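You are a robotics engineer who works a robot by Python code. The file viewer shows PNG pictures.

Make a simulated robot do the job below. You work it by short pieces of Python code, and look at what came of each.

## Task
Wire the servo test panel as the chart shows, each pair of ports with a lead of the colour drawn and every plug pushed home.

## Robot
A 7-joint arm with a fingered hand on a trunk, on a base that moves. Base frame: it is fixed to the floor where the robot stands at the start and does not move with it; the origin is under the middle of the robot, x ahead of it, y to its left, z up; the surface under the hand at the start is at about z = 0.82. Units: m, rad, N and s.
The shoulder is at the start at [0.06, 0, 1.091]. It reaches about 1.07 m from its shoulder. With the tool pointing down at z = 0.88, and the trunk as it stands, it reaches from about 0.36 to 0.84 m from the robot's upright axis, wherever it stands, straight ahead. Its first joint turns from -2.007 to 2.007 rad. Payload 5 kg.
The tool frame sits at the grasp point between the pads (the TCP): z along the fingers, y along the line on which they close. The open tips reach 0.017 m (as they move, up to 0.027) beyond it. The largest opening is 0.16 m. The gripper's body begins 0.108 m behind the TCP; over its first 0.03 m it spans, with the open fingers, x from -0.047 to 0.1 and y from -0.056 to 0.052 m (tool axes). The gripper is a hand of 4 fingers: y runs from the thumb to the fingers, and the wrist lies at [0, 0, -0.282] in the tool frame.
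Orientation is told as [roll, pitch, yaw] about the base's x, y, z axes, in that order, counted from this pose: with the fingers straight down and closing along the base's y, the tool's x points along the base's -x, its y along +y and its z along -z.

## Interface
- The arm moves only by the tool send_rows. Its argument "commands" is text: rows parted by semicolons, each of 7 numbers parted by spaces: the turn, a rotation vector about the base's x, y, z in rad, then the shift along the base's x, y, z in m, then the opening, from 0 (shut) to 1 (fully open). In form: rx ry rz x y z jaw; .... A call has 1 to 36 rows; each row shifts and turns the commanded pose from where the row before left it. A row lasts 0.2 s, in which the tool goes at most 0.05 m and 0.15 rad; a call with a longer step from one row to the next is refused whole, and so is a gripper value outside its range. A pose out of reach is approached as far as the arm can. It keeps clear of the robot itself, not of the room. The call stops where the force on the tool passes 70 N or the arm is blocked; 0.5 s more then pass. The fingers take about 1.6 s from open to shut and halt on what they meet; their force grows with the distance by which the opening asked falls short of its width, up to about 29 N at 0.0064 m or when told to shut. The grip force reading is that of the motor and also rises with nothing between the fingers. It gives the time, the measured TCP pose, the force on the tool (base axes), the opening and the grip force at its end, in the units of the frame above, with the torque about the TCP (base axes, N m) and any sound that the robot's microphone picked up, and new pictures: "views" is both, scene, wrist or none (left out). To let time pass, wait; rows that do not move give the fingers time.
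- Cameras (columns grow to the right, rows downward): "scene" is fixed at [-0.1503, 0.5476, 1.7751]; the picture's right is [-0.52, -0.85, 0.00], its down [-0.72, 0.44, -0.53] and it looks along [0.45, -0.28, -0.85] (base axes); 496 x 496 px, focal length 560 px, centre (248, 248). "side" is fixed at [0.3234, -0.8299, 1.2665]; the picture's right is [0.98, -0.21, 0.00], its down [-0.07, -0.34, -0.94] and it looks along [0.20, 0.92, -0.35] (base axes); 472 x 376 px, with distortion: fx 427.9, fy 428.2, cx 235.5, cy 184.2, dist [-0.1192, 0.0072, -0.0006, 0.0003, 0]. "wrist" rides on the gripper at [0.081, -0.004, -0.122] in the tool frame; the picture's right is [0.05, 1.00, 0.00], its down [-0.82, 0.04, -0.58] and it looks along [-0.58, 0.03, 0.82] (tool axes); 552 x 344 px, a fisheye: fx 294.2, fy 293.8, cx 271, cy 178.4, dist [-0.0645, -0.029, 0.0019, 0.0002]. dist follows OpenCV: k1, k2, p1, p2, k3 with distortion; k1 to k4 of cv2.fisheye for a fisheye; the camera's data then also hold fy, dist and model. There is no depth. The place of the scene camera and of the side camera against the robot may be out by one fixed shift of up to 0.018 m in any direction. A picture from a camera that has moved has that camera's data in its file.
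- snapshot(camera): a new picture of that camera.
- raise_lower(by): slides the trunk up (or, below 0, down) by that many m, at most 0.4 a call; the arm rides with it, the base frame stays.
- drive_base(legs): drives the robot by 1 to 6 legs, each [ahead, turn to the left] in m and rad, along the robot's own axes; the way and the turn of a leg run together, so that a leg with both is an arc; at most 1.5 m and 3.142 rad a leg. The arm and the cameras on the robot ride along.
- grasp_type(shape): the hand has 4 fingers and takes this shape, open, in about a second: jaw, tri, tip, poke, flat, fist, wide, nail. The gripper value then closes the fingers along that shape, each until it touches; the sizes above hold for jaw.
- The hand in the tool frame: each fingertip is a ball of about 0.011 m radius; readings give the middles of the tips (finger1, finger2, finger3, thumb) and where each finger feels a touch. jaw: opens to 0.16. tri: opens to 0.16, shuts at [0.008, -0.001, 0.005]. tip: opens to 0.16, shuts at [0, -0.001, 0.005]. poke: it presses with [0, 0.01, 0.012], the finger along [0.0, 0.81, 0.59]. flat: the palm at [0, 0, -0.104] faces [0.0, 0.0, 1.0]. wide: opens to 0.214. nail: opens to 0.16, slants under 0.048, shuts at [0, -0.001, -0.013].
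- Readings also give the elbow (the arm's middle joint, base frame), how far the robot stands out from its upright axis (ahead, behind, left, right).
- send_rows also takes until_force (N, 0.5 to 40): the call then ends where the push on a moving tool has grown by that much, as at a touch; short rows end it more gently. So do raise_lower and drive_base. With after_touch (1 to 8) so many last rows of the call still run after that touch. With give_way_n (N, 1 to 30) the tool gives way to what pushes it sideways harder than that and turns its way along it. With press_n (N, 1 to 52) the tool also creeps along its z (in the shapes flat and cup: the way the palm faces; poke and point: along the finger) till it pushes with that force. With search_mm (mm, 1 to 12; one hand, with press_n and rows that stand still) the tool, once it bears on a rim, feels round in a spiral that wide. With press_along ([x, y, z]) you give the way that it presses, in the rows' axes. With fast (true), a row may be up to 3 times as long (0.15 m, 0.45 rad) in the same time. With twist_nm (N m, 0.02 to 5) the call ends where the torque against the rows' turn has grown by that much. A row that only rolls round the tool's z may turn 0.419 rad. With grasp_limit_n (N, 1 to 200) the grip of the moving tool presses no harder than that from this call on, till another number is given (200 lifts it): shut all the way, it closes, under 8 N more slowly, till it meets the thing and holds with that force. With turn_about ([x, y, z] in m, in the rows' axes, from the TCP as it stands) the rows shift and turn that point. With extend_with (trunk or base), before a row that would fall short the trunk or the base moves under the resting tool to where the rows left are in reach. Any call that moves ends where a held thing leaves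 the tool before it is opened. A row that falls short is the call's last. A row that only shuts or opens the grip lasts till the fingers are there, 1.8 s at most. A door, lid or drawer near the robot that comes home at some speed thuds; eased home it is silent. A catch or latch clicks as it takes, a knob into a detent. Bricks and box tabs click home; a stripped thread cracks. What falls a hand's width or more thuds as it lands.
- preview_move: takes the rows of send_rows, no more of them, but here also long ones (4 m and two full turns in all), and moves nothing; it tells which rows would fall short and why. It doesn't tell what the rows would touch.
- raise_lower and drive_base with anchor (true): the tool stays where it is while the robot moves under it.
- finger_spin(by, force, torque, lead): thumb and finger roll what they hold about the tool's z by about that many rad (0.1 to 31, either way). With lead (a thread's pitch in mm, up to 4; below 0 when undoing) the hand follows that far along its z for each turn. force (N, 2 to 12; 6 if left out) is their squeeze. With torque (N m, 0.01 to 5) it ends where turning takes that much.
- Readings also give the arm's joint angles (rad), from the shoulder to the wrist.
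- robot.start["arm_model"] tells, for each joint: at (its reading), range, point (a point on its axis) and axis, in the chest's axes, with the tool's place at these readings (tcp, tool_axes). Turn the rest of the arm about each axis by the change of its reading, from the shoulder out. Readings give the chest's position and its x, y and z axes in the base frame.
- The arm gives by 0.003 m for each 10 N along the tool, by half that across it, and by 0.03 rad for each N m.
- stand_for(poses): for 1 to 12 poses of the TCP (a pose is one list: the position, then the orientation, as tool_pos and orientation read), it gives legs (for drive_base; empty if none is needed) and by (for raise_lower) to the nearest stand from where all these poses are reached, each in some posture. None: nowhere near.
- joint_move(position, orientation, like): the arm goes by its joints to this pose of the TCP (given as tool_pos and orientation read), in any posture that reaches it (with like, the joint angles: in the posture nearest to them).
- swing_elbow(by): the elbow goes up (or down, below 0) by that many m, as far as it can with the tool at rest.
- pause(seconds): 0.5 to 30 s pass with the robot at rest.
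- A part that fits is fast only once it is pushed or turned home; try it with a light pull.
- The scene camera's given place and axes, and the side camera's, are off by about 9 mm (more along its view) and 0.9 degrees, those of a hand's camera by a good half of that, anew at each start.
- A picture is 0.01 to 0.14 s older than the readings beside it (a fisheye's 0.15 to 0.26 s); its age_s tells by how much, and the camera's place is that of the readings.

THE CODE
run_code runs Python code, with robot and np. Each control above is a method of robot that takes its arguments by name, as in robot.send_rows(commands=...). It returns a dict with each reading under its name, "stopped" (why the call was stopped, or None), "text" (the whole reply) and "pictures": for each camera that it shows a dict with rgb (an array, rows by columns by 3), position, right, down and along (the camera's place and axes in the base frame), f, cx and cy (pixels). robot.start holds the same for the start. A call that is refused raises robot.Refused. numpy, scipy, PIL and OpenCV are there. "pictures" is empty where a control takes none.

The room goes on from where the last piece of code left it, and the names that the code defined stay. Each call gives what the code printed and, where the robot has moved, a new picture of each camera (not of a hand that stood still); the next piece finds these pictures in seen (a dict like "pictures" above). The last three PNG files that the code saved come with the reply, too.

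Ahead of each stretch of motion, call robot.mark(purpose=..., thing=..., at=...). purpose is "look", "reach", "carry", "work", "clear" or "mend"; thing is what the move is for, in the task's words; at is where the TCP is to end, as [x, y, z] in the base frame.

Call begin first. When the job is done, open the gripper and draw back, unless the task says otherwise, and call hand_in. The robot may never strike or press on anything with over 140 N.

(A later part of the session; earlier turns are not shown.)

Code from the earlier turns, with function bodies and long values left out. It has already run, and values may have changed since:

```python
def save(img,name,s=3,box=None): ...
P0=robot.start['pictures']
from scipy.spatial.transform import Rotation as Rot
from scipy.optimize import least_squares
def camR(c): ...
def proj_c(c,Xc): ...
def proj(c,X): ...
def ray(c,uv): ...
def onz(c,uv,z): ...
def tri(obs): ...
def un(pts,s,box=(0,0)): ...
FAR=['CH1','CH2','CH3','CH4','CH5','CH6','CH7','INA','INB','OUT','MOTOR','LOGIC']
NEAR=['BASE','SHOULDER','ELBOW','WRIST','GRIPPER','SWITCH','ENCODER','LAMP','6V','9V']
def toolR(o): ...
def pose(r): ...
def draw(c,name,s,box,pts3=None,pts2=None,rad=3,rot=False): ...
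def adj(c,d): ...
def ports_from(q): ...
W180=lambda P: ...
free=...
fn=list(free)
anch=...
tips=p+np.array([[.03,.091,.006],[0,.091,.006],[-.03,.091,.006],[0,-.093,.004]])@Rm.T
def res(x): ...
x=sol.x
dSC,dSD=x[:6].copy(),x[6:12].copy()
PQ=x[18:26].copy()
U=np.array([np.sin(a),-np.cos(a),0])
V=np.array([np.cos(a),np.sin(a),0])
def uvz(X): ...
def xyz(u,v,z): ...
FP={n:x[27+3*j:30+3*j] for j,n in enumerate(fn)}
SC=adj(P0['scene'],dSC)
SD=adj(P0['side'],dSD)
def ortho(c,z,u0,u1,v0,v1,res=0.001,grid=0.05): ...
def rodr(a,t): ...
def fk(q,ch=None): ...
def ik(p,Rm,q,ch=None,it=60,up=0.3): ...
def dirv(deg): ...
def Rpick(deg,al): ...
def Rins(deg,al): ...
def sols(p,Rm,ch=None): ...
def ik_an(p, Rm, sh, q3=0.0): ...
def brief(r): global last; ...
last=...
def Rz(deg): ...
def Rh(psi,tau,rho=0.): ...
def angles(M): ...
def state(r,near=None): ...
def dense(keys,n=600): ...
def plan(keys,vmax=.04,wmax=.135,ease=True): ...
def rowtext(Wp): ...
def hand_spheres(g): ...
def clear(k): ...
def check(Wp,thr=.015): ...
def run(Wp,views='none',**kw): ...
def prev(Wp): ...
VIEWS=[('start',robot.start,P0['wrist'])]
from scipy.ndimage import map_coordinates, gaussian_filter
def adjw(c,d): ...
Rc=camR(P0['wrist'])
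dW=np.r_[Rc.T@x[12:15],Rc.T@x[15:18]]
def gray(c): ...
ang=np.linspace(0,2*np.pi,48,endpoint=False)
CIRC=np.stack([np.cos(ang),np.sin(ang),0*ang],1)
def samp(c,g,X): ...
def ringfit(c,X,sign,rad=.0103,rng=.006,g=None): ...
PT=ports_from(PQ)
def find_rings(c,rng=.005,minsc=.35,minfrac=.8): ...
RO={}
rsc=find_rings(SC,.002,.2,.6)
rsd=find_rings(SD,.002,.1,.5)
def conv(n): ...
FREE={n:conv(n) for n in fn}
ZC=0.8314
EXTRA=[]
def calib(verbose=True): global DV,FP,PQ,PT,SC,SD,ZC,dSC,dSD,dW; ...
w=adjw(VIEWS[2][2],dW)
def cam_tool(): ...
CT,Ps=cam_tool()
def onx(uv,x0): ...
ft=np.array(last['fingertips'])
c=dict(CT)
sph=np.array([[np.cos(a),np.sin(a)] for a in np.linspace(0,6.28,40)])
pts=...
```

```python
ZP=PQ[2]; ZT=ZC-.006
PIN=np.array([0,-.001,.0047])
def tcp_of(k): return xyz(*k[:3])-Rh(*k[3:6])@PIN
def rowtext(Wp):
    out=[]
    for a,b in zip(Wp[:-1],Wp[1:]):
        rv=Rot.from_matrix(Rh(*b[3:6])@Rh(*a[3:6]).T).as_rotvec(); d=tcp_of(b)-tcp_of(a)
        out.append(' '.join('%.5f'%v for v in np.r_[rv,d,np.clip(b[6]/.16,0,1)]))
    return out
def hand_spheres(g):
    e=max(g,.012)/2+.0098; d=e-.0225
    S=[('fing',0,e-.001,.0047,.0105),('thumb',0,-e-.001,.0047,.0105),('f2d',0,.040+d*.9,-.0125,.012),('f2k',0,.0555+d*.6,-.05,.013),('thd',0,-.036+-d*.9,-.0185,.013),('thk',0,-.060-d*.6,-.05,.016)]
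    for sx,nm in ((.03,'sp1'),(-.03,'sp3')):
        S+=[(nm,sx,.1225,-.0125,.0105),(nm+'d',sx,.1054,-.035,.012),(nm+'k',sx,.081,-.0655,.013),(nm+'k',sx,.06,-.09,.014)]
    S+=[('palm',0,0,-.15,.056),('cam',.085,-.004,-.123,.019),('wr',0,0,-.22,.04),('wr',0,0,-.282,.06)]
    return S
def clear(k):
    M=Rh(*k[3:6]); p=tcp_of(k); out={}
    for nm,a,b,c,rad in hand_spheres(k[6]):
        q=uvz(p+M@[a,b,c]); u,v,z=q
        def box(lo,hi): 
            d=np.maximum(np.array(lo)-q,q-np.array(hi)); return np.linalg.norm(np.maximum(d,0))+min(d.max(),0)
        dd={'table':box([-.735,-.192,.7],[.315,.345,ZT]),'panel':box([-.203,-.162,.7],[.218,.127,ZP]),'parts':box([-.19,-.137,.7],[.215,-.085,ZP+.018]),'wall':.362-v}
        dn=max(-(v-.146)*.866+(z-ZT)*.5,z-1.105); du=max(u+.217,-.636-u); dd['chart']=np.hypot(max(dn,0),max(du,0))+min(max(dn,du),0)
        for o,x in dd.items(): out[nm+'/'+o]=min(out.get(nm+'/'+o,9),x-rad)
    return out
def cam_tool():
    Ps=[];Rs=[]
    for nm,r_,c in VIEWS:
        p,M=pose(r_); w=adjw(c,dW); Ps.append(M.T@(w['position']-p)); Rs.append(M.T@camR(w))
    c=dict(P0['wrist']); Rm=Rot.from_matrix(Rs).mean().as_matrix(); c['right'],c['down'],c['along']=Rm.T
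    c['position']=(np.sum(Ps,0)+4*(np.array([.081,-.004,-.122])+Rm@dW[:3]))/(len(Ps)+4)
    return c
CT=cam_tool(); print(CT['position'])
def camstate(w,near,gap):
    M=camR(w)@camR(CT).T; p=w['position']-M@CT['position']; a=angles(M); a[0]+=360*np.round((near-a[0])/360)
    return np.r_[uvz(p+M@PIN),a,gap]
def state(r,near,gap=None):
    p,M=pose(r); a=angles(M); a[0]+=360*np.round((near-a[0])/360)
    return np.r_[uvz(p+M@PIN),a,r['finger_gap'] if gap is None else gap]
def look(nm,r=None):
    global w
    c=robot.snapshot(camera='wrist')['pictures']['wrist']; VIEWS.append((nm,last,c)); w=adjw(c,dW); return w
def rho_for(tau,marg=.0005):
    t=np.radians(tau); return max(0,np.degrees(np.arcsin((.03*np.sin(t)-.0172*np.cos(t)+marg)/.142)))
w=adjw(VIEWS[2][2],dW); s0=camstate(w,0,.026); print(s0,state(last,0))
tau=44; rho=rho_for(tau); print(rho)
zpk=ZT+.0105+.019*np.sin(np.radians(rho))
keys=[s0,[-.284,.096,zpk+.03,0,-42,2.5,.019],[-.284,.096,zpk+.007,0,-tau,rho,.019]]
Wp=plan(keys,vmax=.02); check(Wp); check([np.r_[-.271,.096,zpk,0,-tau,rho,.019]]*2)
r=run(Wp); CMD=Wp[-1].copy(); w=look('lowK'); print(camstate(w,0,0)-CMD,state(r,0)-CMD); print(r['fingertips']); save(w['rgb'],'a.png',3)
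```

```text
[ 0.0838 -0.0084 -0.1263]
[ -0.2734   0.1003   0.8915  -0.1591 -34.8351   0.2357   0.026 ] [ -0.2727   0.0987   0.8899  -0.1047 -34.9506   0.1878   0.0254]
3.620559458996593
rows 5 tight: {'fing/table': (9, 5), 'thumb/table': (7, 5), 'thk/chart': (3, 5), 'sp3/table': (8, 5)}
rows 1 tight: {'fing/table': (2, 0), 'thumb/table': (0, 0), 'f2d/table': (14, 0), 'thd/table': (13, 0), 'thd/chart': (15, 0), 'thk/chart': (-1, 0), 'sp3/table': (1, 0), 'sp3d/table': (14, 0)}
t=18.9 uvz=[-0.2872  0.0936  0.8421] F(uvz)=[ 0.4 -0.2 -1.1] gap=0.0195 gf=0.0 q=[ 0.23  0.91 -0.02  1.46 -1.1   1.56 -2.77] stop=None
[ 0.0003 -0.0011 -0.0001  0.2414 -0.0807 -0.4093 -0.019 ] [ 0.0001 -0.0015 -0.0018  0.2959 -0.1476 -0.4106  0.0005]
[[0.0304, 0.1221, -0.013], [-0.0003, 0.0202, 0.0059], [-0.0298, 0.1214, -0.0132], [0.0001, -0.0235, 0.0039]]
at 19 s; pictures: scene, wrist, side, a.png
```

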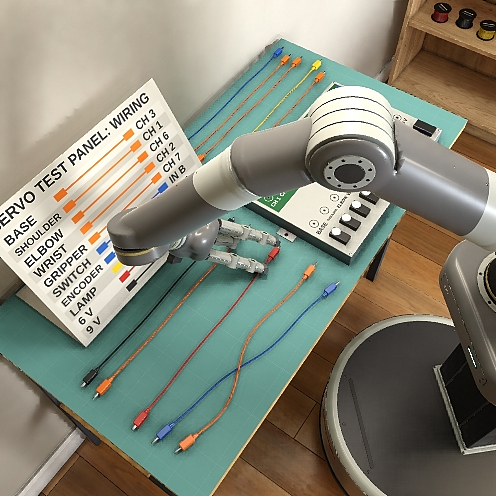

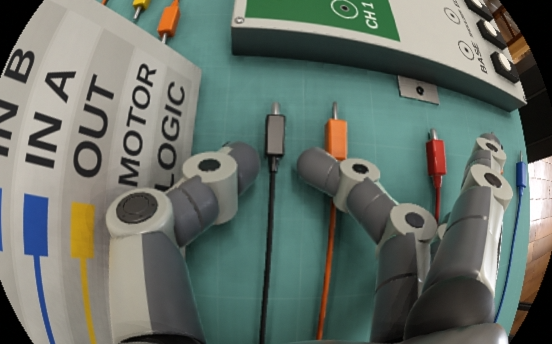

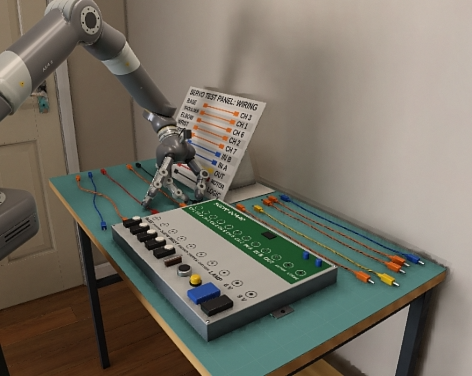

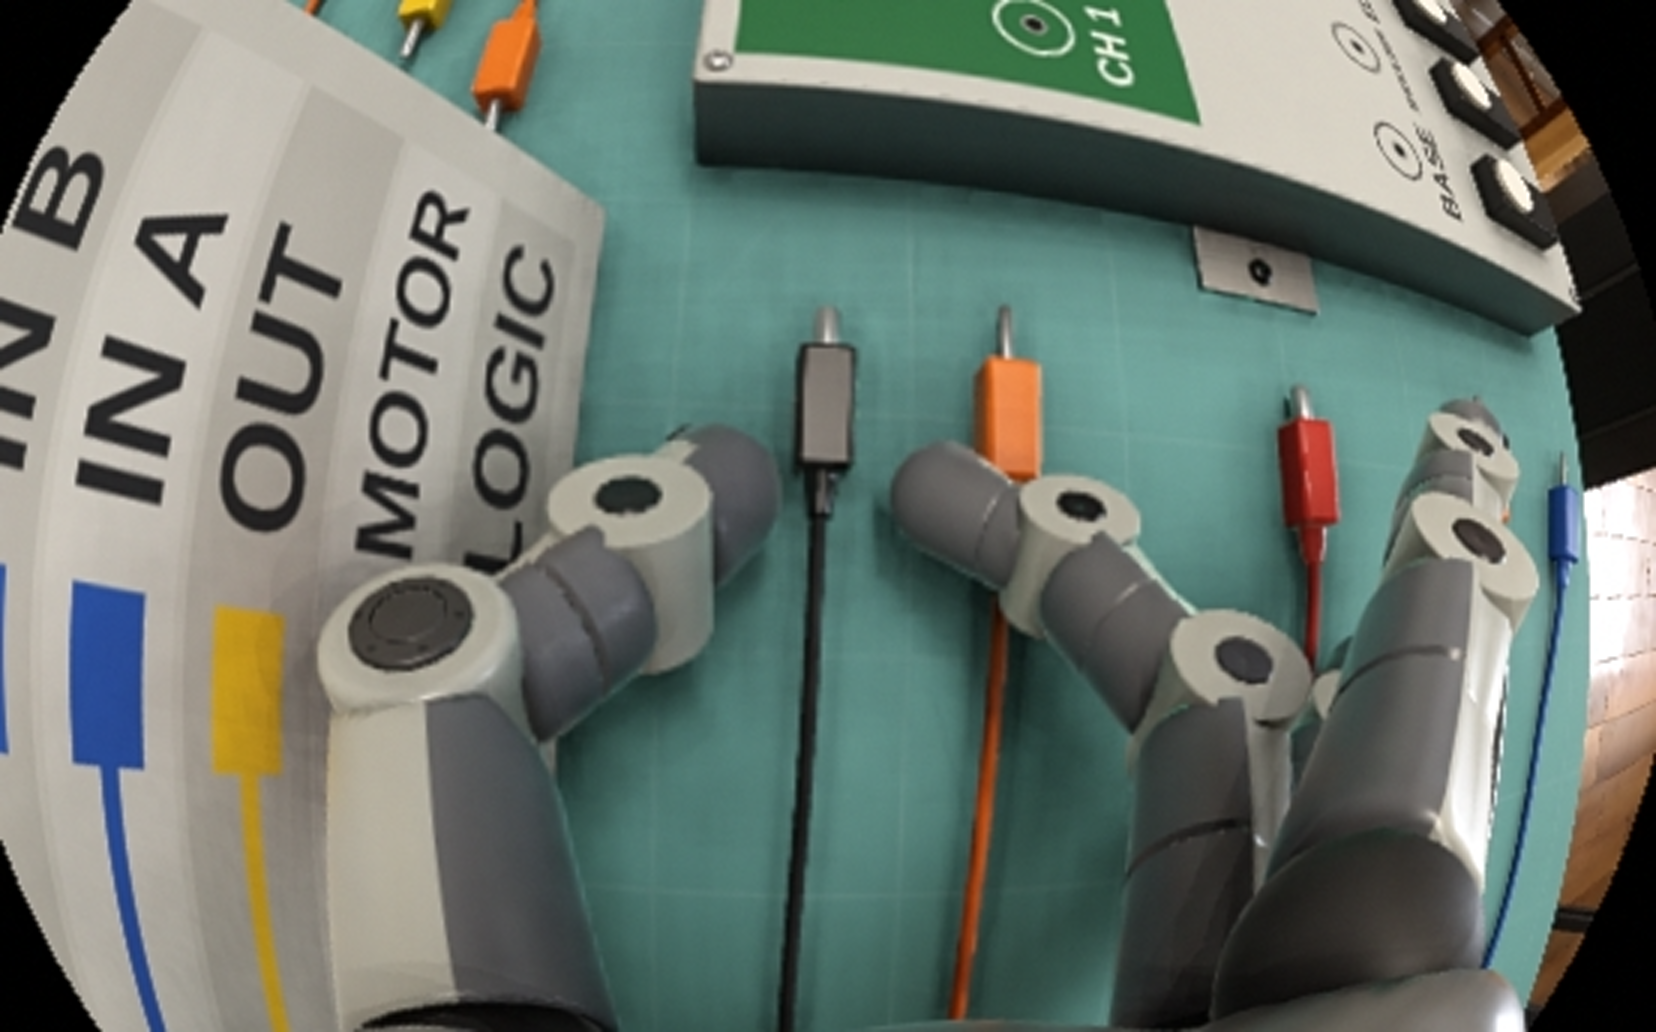

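```python
j=len(VIEWS)-1
RO[j]=find_rings(w); print(list(RO[j]))
FREE['tabL'][j]=un((1260,271),3); FREE['cFL'][j]=un((718,61),3); FREE['pK_R'][j]=un((826,406),3); FREE['pR_R'][j]=un((1307,473),3); FREE['pO2_R'][j]=un((1007,418),3); FREE['pB1_R'][j]=un((1564,525),3); FREE['pO3_L'][j]=un((505,68),3); FREE['chartBR'][j]=un((606,206),3)
calib(); CT=cam_tool(); ZP=PQ[2]; ZT=ZC-.006
w=adjw(VIEWS[j][2],dW); s=camstate(w,0,.019); print('state',s,'ZT',ZT)
print('black top',uvz(onz(w,un([(797,344),(856,344),(795,468),(852,468)],3),ZT+.012)),'pin tip',uvz(onz(w,un([(828,305)],3),ZT+.006)))
print('orange top',uvz(onz(w,un([(984,359),(1041,361),(1040,477)],3),ZT+.012)),'pin tip',uvz(onz(w,un([(1005,305)],3),ZT+.006)))
print('pad edges',onx(un([(781,492),(890,495)],3),0))
print('chart edge',uvz(onz(w,un([(606,206),(578,450)],3),ZT)))
```

```text
[12, 13]
cost 30.208536324254244 n 365
dW [-0.0038 -0.001  -0.0054 -0.0006  0.0031  0.0018] +- [0.001  0.001  0.0021 0.003  0.0025 0.0039]
PQ [ 0.4471 -0.0658  0.8545  0.4047  0.0333  0.0412  0.0011  0.1141] +- [0.0017 0.0021 0.0022 0.0041 0.0002 0.0002 0.0003 0.0005] ZC 0.8259917552826105 0.0023137775358343994
CH1 [-0.1737  0.0541  0.8545] 9V [ 0.1962 -0.0593  0.8545]
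state [ -0.2837   0.0948   0.8401   0.255  -44.0974   3.2109   0.019 ] ZT 0.8199917552826105
black top [[-0.2513  0.1013  0.832 ]
 [-0.2503  0.0898  0.832 ]
 [-0.2762  0.1006  0.832 ]
 [-0.2756  0.0899  0.832 ]] pin tip [[-0.2396  0.095   0.826 ]]
orange top [[-0.2511  0.0636  0.832 ]
 [-0.2501  0.0513  0.832 ]
 [-0.2748  0.0522  0.832 ]] pin tip [[-0.2355  0.0568  0.826 ]]
pad edges [[ 0.     -0.0096  0.0069]
 [ 0.      0.0101  0.0074]]
chart edge [[-0.2144  0.1453  0.82  ]
 [-0.2719  0.1443  0.82  ]]
at 19 s; pictures: none, as the robot has not moved
```

```python
CMD=s.copy()
def lin(a,b,n): return np.array([a+(b-a)*t for t in np.linspace(0,1,n+1)])
k1=CMD+[0,.0007,-.004,0,0,.4,0]; k2=k1+[0,0,-.009,0,0,0,0]
Wp=np.vstack([lin(CMD,k1,2),lin(k1,k2,11)[1:]])
r=run(Wp,until_force=2.0); print(r['text'])
w=look('touchK'); print(camstate(w,0,0),state(r,0)); save(w['rgb'],'a.png',3)
```

```text
t=20.0 uvz=[-0.2877  0.0934  0.8409] F(uvz)=[-0.6 -0.5  0. ] gap=0.0195 gf=0.0 q=[ 0.23  0.92 -0.02  1.45 -1.1   1.57 -2.78] stop=stopped in row 3: the force on the tool changed by as much as was asked; the commanded pose now lies on the row's line, as far along as the tool got
time_s: 20.0
tool_pos: [0.419, 0.2451, 0.8409]
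orientation: [0.087, 0.773, 2.037]
contact_force: [-0.7, 0.4, 0.0]
moment: [-0.02, -0.02, -0.02]
finger_gap: 0.0195
grasp_force: 0.0
shape: tip
fingertips: [[0.0304, 0.1221, -0.013], [-0.0003, 0.0202, 0.0059], [-0.0298, 0.1214, -0.0132], [0.0002, -0.022, 0.0042]]
touch: [-, -, -, [-0.0085, -0.0257, 0.0192]]
joint angles: [0.23, 0.916, -0.017, 1.452, -1.103, 1.573, -2.78]
elbow: [0.165, 0.1929, 1.2952]
joints allow a turn about the tool's z of: [6.283, -0.175]
trunk travel left (down, up): [-0.7, 0.29]
robot x, y, heading: [-0.0559, -0.1296, 1.16]
stands out: [0.739, 0.302, 0.345, 0.345]
chest position: [-0.0557, -0.1269, 1.091]
chest axes: [[0.3993, 0.9168, -0.0001], [-0.9168, 0.3993, 0.0], [0.0, 0.0001, 1.0]]
stopped in row 3: the force on the tool changed by as much as was asked; the commanded pose now lies on the row's line, as far along as the tool got
[ -0.2833   0.0959   0.8377   0.2707 -44.4459   3.4237   0.    ] [ -0.2844   0.0942   0.8375   0.1509 -44.3982   3.566    0.0195]
at 20 s; pictures: scene, wrist, side, a.png
```

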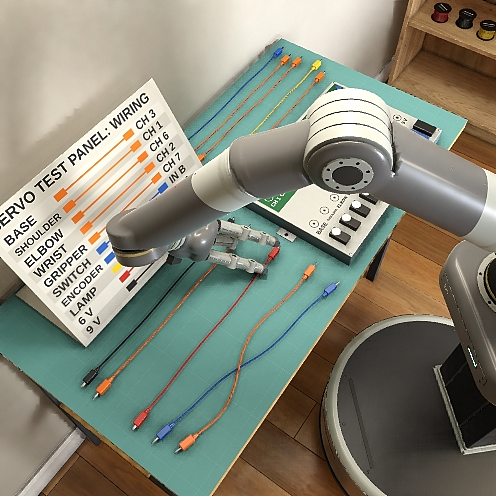

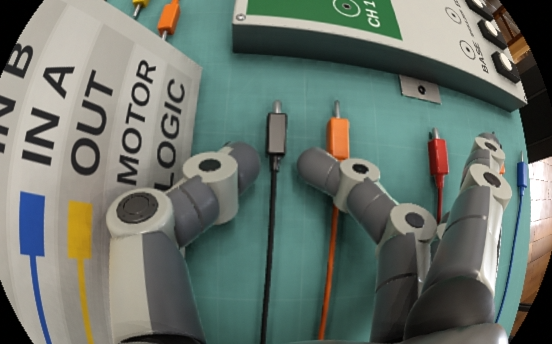

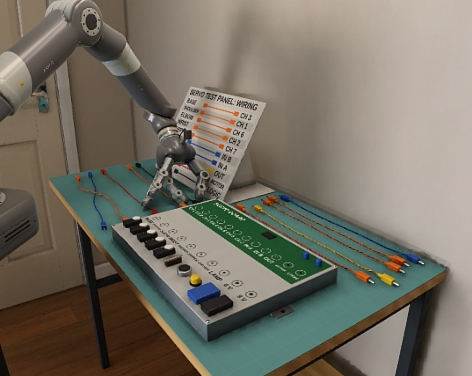

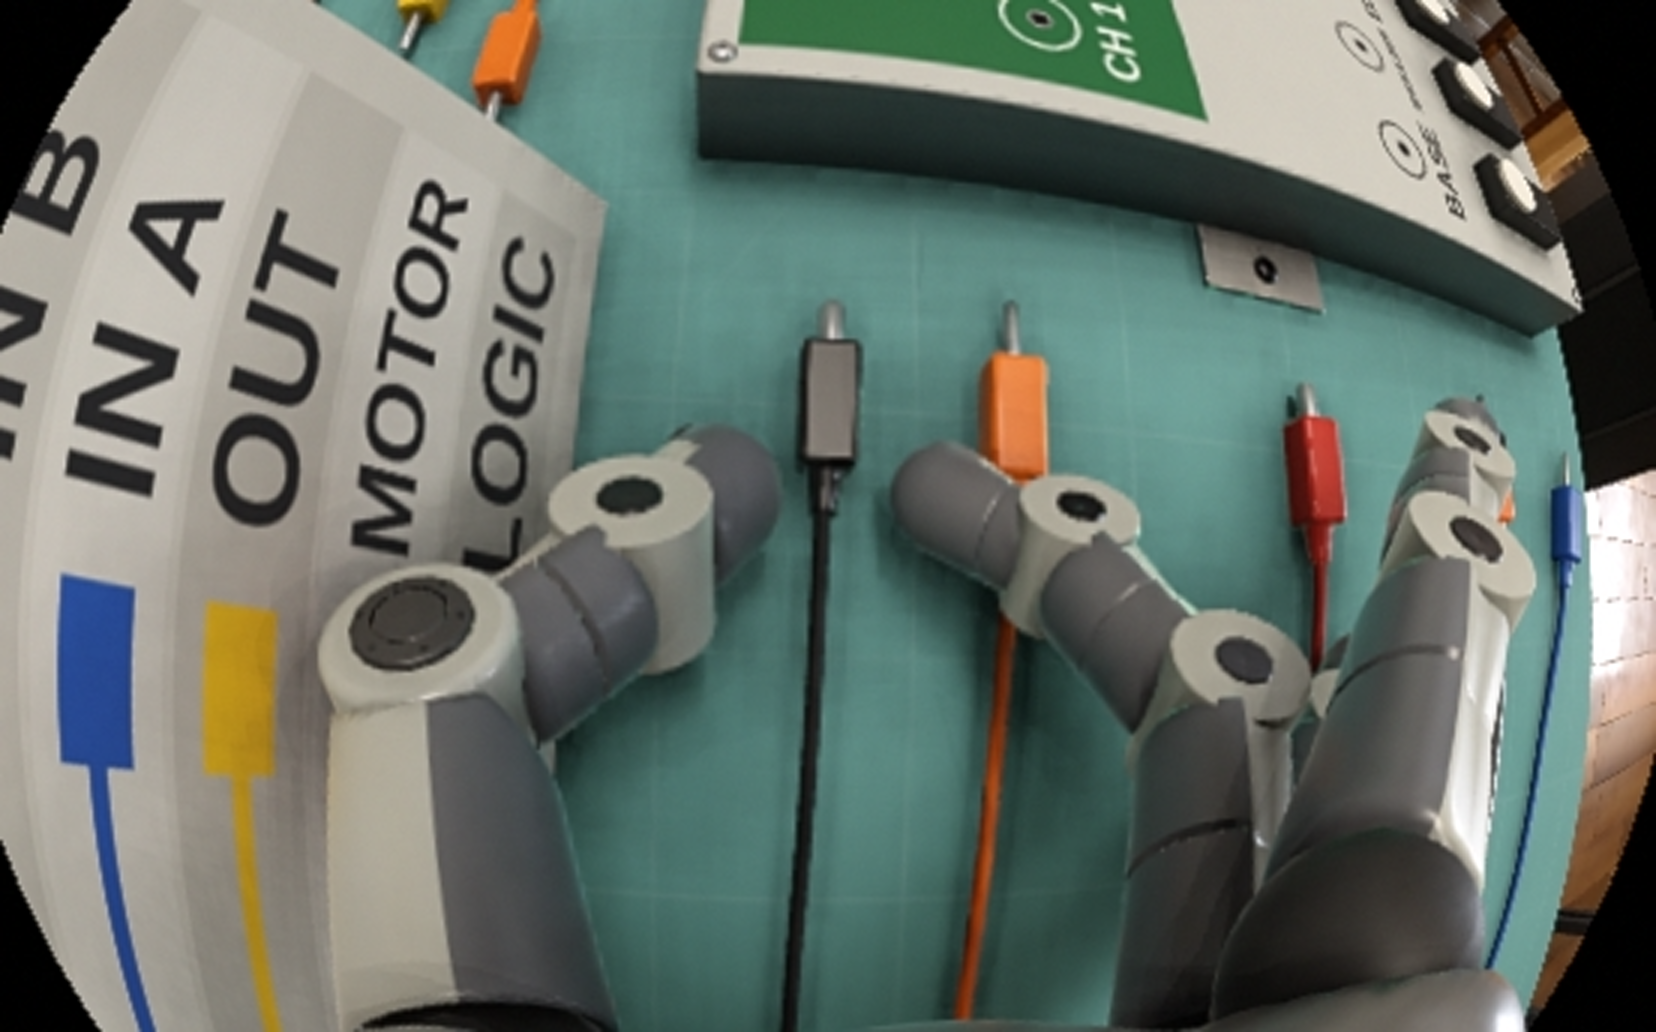

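```python
ZT=0.8200
CMD=camstate(w,0,.019)
def nail_depth(tau,rho):
    t=np.radians(tau); return .0145*np.cos(t)+.0085*np.sin(t)+.0247*np.sin(np.radians(rho))
print(CMD[2]-nail_depth(44.4,3.45))
tau,rho=47,2.3
k1=np.r_[-.278,.0962,ZT+nail_depth(tau,rho)+.0012,.2,-46,2.8,.019]; k2=np.r_[-.2712,.0962,ZT+nail_depth(tau,rho)+.0002,.2,-tau,rho,.019]
Wp=np.vstack([CMD,k1,k2])
r=run(Wp); CMD=k2.copy(); print([l for l in r['text'].split('\n') if l.startswith(('touch','fingertips'))])
k3=k2.copy(); k3[6]=0
r=run(np.vstack([k2,k3,k3]),grasp_limit_n=8); CMD=k3.copy(); print([l for l in r['text'].split('\n') if l.startswith(('touch','fingertips'))])
w=look('gripK'); print(camstate(w,0,0)); save(w['rgb'],'a.png',6,(170,70,390,220))
```

```text
0.8199266365674611
t=20.9 uvz=[-0.274   0.094   0.8403] F(uvz)=[ 0.5 -0.6  0.8] gap=0.0194 gf=0.0 q=[ 0.22  0.92 -0.04  1.47 -1.13  1.57 -2.75] stop=None
['fingertips: [[0.0304, 0.1221, -0.013], [-0.0003, 0.0202, 0.0059], [-0.0298, 0.1214, -0.0132], [0.0002, -0.022, 0.0042]]', 'touch: [-, [-0.0065, 0.0303, 0.0078], -, -]']
t=22.4 uvz=[-0.2756  0.0931  0.842 ] F(uvz)=[ 0.5 -3.4  7.9] gap=0.0017 gf=5.1 q=[ 0.22  0.92 -0.04  1.46 -1.12  1.58 -2.77] stop=None
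['fingertips: [[0.0306, 0.1093, -0.0022], [0.0, 0.0129, 0.0065], [-0.0307, 0.1121, -0.0038], [0.0007, -0.0128, 0.0045]]', 'touch: [-, [-0.0055, 0.0079, 0.0109], [-0.0374, 0.1122, 0.0021], [-0.0036, -0.0036, 0.0085]]']
[ -0.2722   0.0924   0.8406  -0.0565 -46.5434   3.1909   0.    ]
at 22 s; pictures: scene, wrist, side, a.png
```

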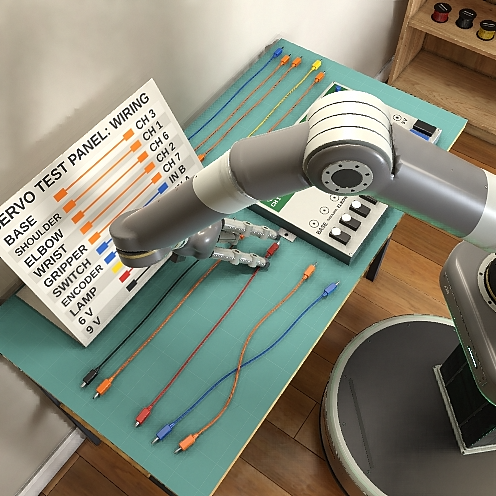

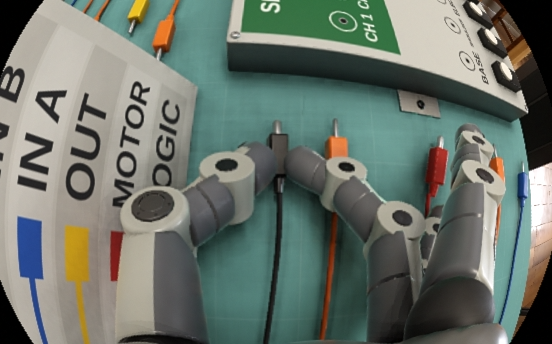

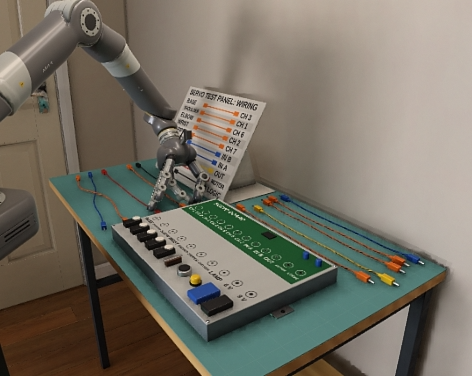

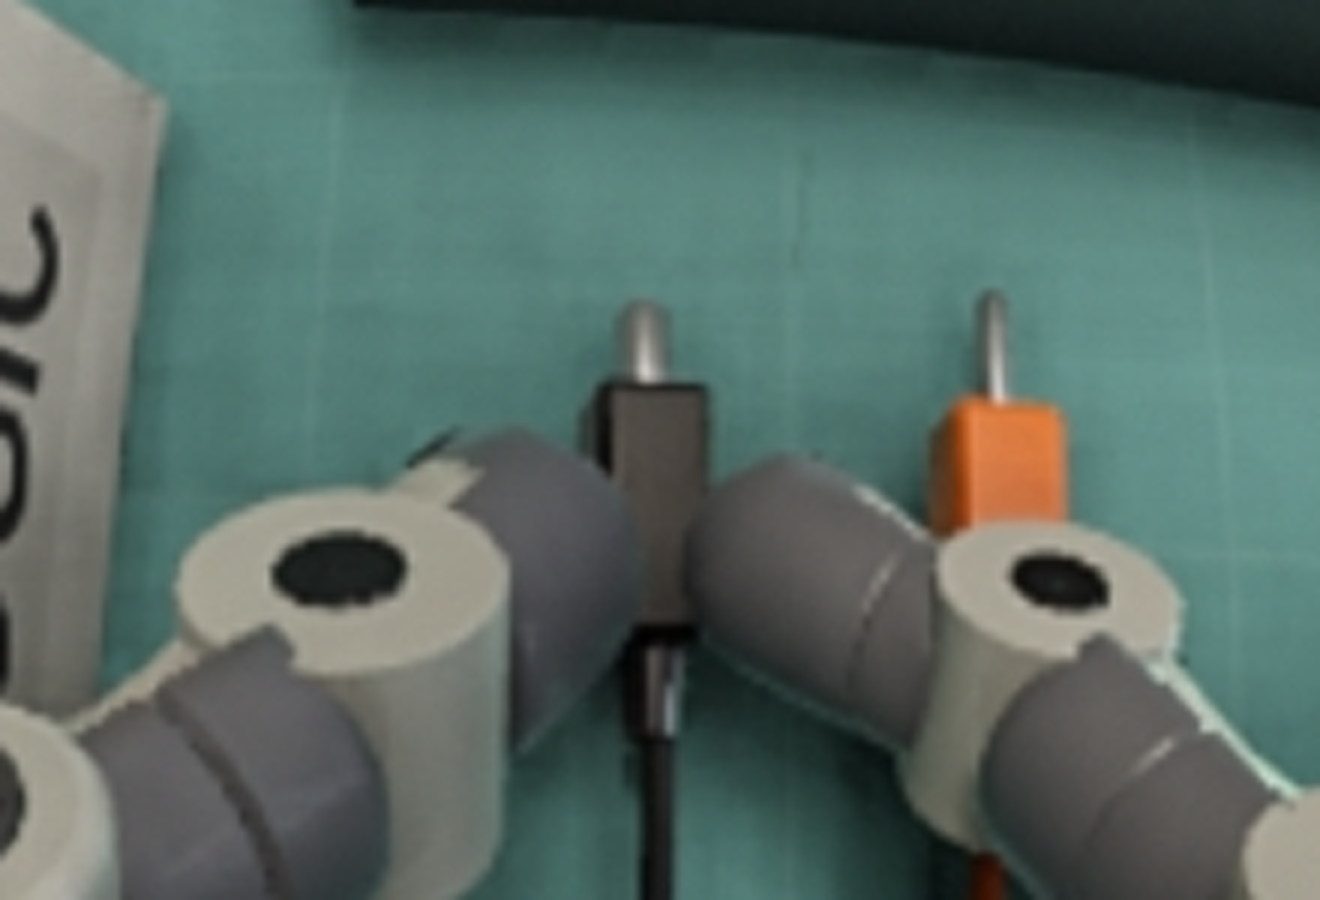

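```python
print(last['moment'])
def feel(r): print([l for l in r['text'].split('\n') if l.startswith(('touch','fingertips','sound','joints allow','moment'))])
robot.mark(purpose='mend',thing='black lead',at=list(xyz(-.275,.05,.90)))
k1=CMD.copy(); k1[6]=.022; k1[2]+=.002
keys=[k1,[-.274,.092,.865,0,-42,2,.03],[-.278,.05,.90,-3,-22,0,.06]]
Wp=np.vstack([CMD,k1,k1,plan(keys,vmax=.03)[1:]]); check(Wp); check([np.r_[Wp[-1][:6],.16]]*2)
r=run(Wp); CMD=Wp[-1].copy(); feel(r)
r=brief(robot.grasp_type(shape='nail')); feel(r); CMD[6]=.16
```

```text
[-0.12, 0.4, -0.05]
rows 8 tight: {'fing/table': (7, 0), 'thumb/table': (6, 0), 'thk/chart': (3, 1), 'sp3/table': (2, 0), 'sp3d/table': (15, 0)}
rows 1 tight: {}
t=24.5 uvz=[-0.28    0.0477  0.9047] F(uvz)=[ 0.4 -0.7  1.1] gap=0.0590 gf=0.0 q=[ 0.45  0.53  0.12  1.8  -0.8   1.24 -2.74] stop=None
['moment: [0.0, 0.01, 0.01]', 'fingertips: [[0.0301, 0.1237, -0.0149], [-0.0002, 0.0399, 0.0055], [-0.0306, 0.1176, -0.009], [-0.0003, -0.0419, 0.0038]]', "joints allow a turn about the tool's z of: [6.283, -0.349]"]
t=25.4 uvz=[-0.2795  0.0478  0.9047] F(uvz)=[ 0.8  0.2 -0.1] gap=0.1601 gf=0.1 q=[ 0.45  0.53  0.12  1.79 -0.8   1.24 -2.74] stop=None
['moment: [-0.02, -0.03, 0.01]', 'fingertips: [[0.0301, 0.1237, -0.0149], [0.0002, 0.0907, 0.0058], [-0.0298, 0.1217, -0.0115], [-0.0006, -0.0899, 0.0054]]']
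at 25 s; pictures: scene, wrist, side
```

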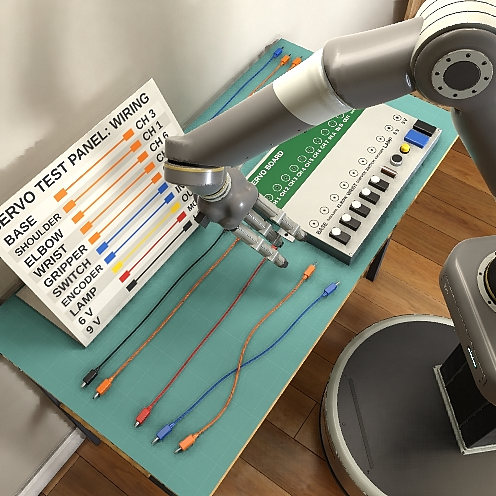

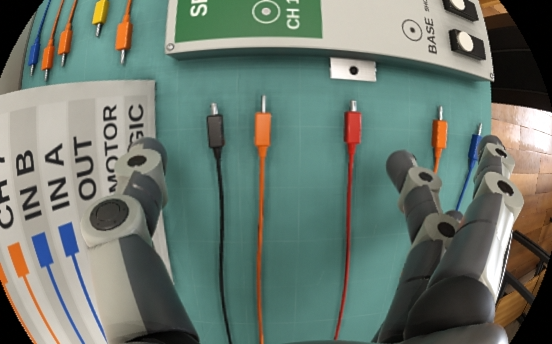

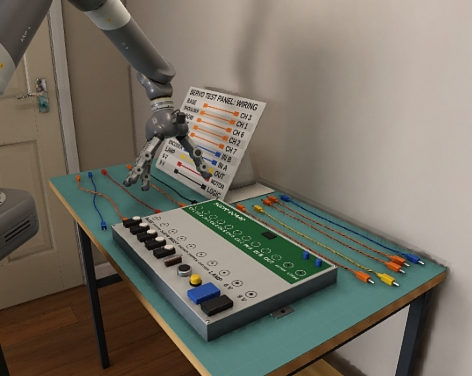

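```python
w=look('nailopen'); j=len(VIEWS)-1; RO[j]=find_rings(w); print(list(RO[j]))
robot.mark(purpose='reach',thing='black lead',at=list(xyz(-.27,.093,.84)))
k1=CMD.copy(); k1[6]=.022
keys=[k1,[-.274,.088,.885,0,-20,0,.022]]
Wp=lin(k1,np.array(keys[1]),7); check(Wp)
r=run(Wp); CMD=Wp[-1].copy(); feel(r); w=look('nail22'); save(w['rgb'],'a.png',4,(80,80,540,300))
sd=robot.snapshot(camera='side')['pictures']['side']; save(sd['rgb'],'b.png',8,(130,90,250,210))
```

```text
[12]
rows 7 tight: {}
t=27.3 uvz=[-0.2751  0.0855  0.8897] F(uvz)=[-1.1 -0.3 -0.3] gap=0.0556 gf=0.1 q=[ 0.49  0.61  0.12  1.7  -0.79  1.21 -2.82] stop=None
['moment: [0.02, 0.04, -0.01]', 'fingertips: [[0.0301, 0.1237, -0.0149], [0.0001, 0.0299, -0.0101], [-0.0298, 0.1208, -0.0105], [0.0003, -0.05, 0.0035]]', "joints allow a turn about the tool's z of: [6.283, -0.175]"]
at 28 s; pictures: scene, wrist, side, a.png, b.png
```

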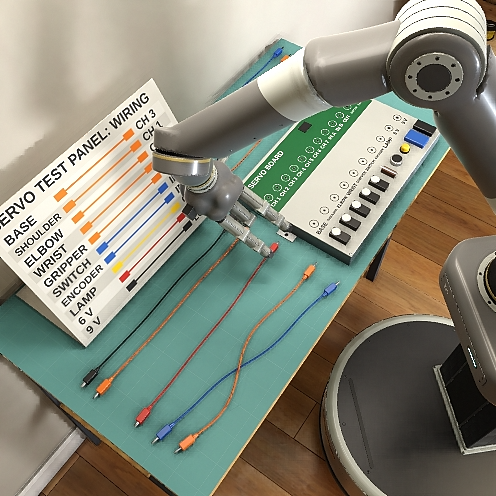

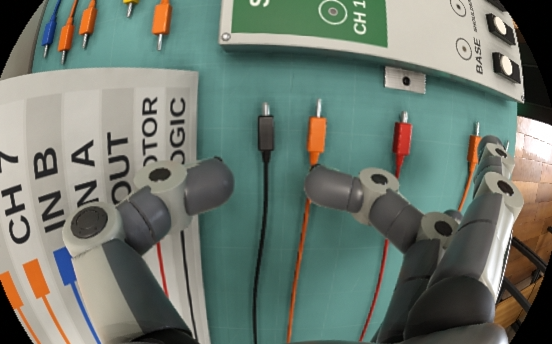

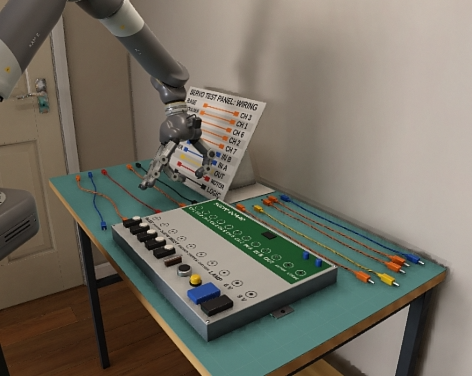

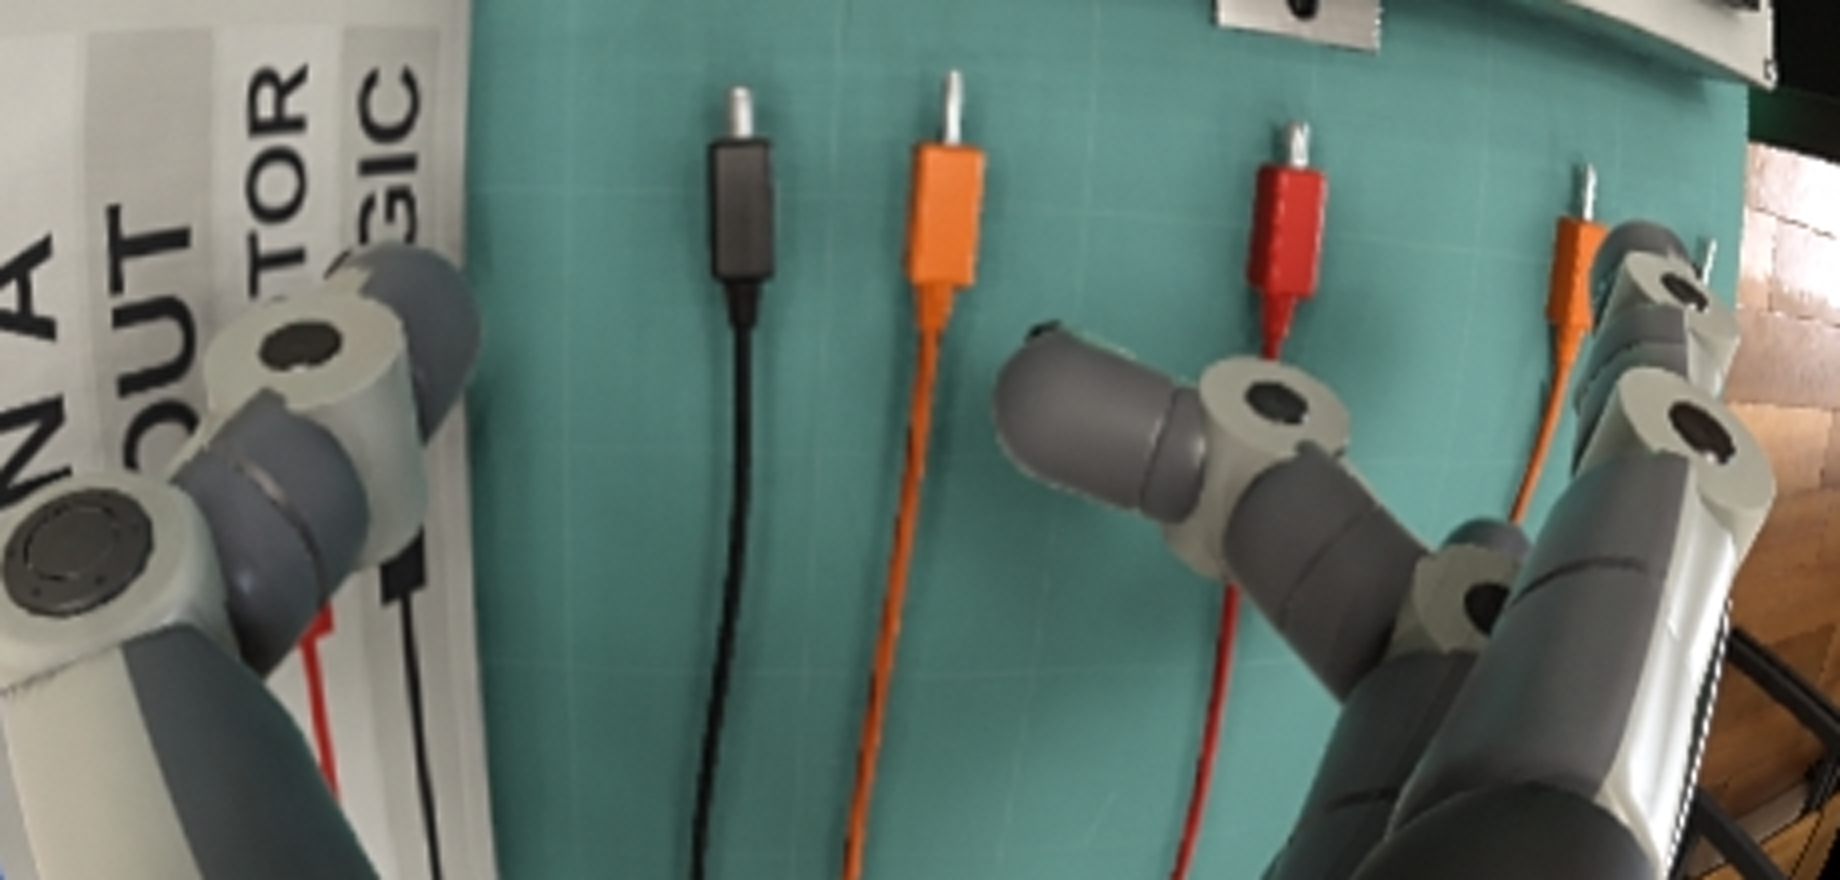

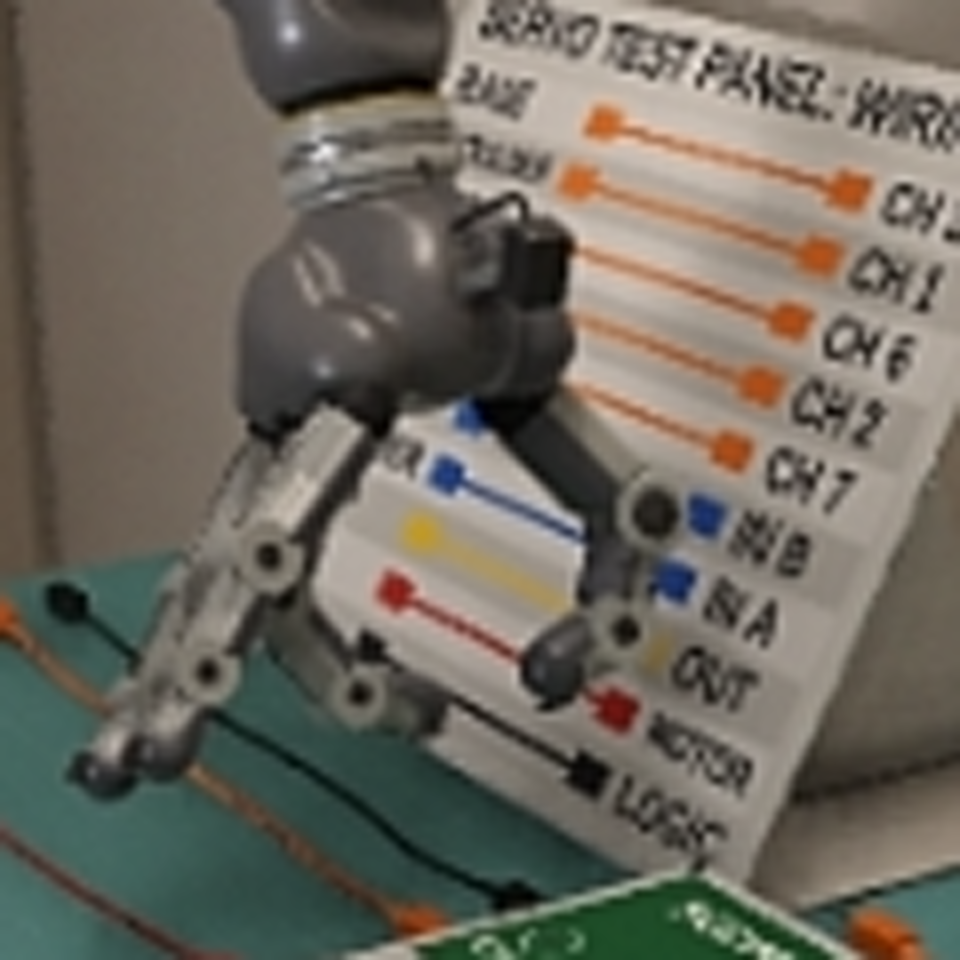

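```python
VIEWS.pop(); w=look('nail22'); j=len(VIEWS)-1; RO[j]=find_rings(w); print(list(RO[j]), camstate(w,0,0)-CMD)
save(w['rgb'],'a.png',5,(60,100,460,280))
sd=robot.snapshot(camera='side')['pictures']['side']; save(sd['rgb'],'b.png',12,(135,135,225,200))
```

```text
[12] [ 0.0012  0.0003  0.0013 -0.0816 -0.0716  0.3628 -0.022 ]
at 28 s; pictures: a.png, b.png
```

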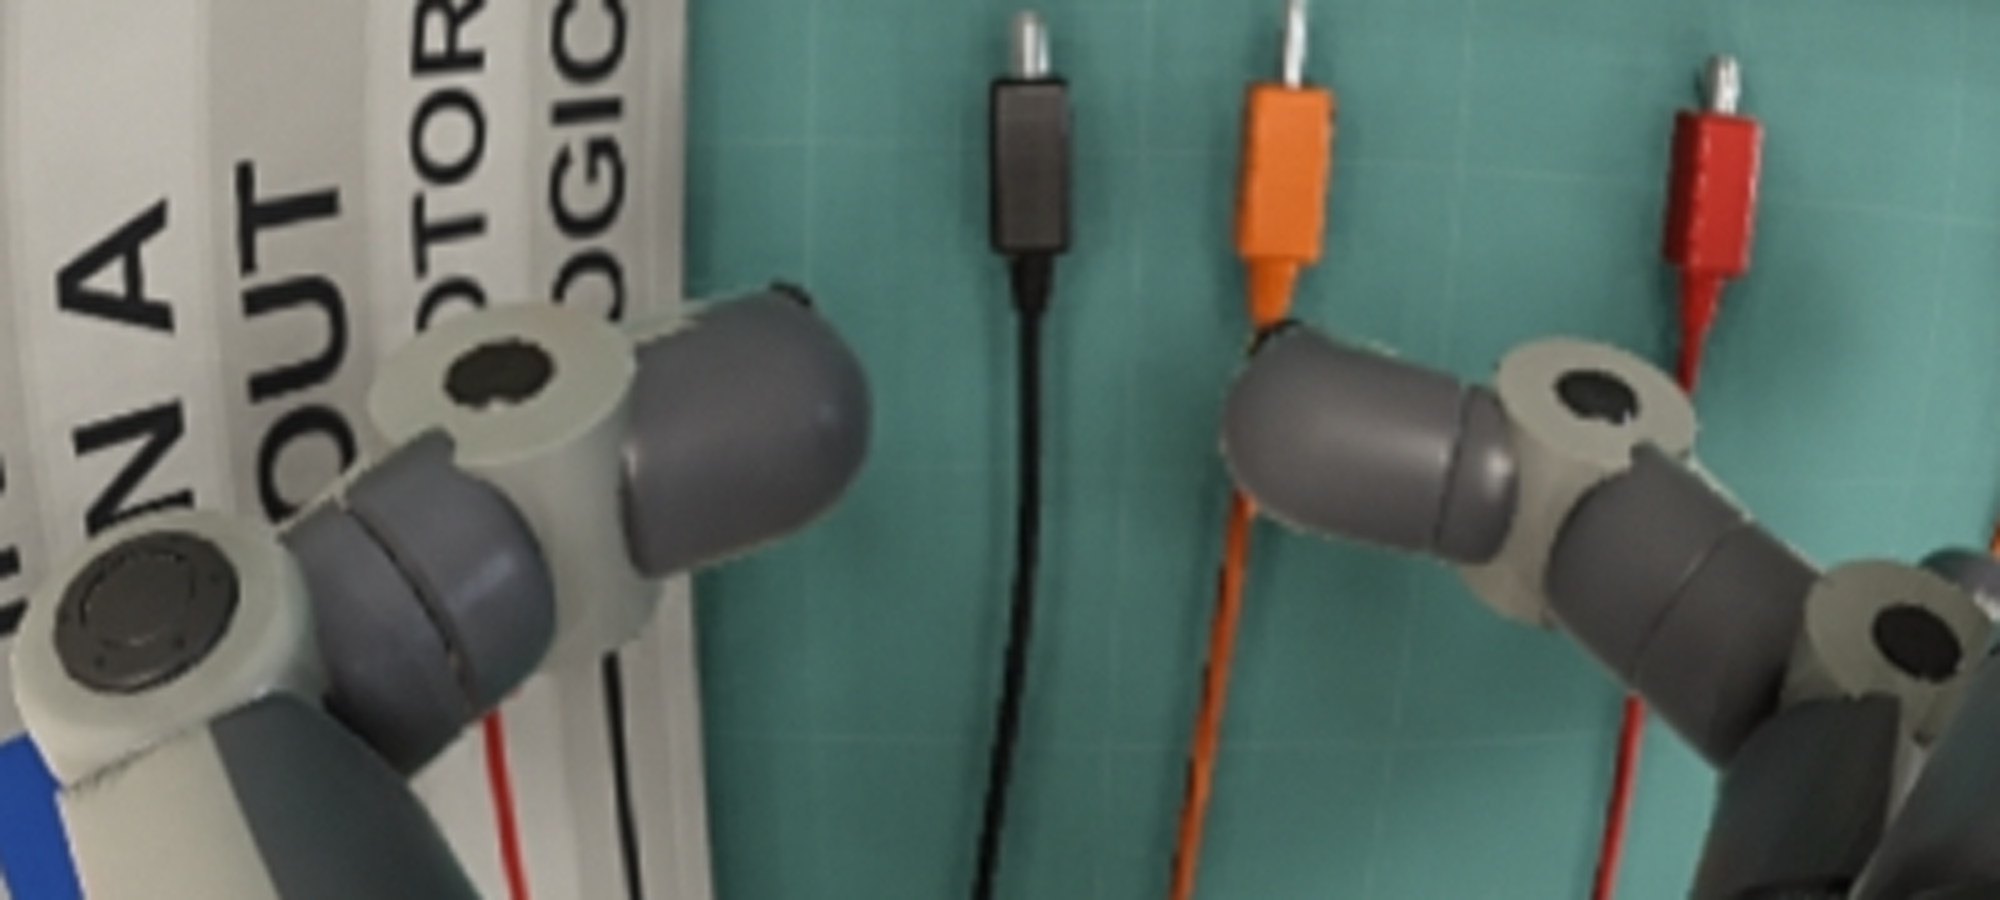

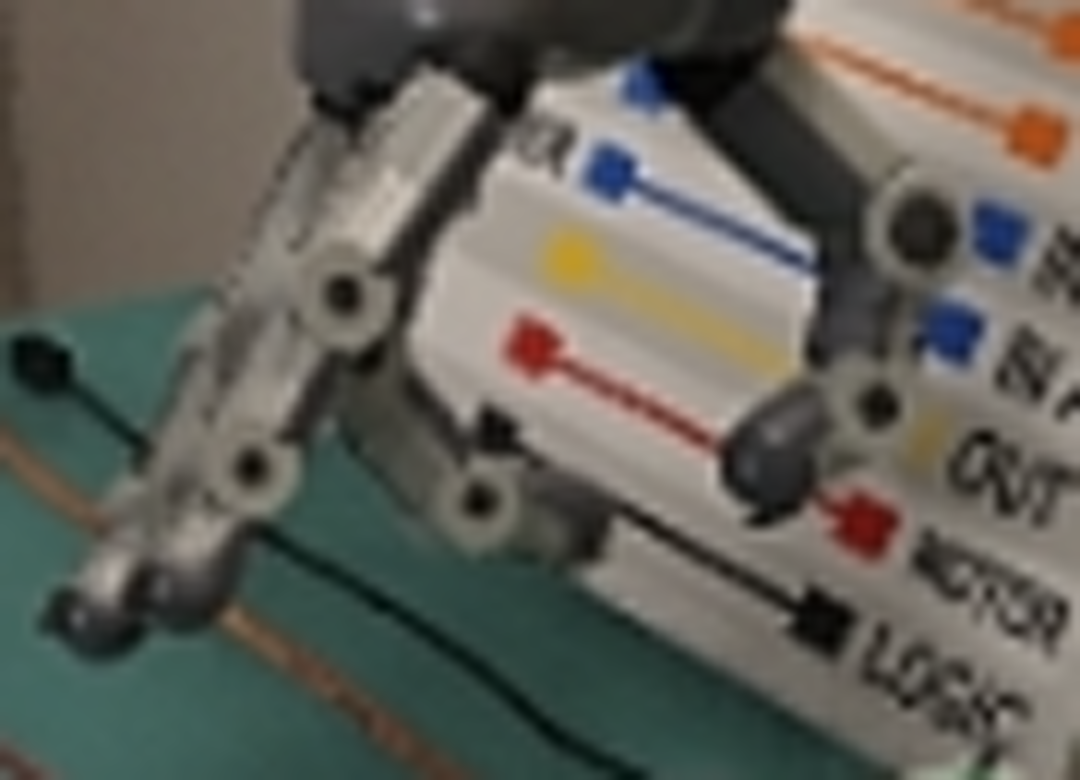

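```python
w2=robot.snapshot(camera='wrist')['pictures']['wrist']; print(np.abs(w2['rgb'].astype(float)-w['rgb']).mean())
bx=(60,100)
print('thumb joints',onx(un([(500,372),(147,610)],5,bx),.013))
print('finger2 joints',onx(un([(1595,393),(1917,642)],5,bx),.011))
print('pad edges',onx(un([(872,412),(1224,425)],5,bx),0.))
print('ball centres',onx(un([(760,412),(1335,432)],5,bx),0.))
for x0 in (.004,.007,.0085): print('nail corner',x0,onx(un([(806,295),(1258,340)],5,bx),x0).round(4).tolist())
save(w2['rgb'],'a.png',12,(190,135,350,220))
```

```text
6.221527075609482
thumb joints [[ 0.013  -0.054  -0.0248]
 [ 0.013  -0.0757 -0.0588]]
finger2 joints [[ 0.011   0.0471 -0.0183]
 [ 0.011   0.0686 -0.0535]]
pad edges [[ 0.     -0.0218 -0.0107]
 [ 0.      0.0128 -0.0106]]
ball centres [[ 0.     -0.0329 -0.0115]
 [ 0.      0.024  -0.0111]]
nail corner 0.004 [[0.004, -0.0303, 0.0041], [0.004, 0.0168, -0.0011]]
nail corner 0.007 [[0.007, -0.0295, -0.0007], [0.007, 0.0158, -0.0057]]
nail corner 0.0085 [[0.0085, -0.0291, -0.0031], [0.0085, 0.0154, -0.0081]]
at 28 s; pictures: a.png
```

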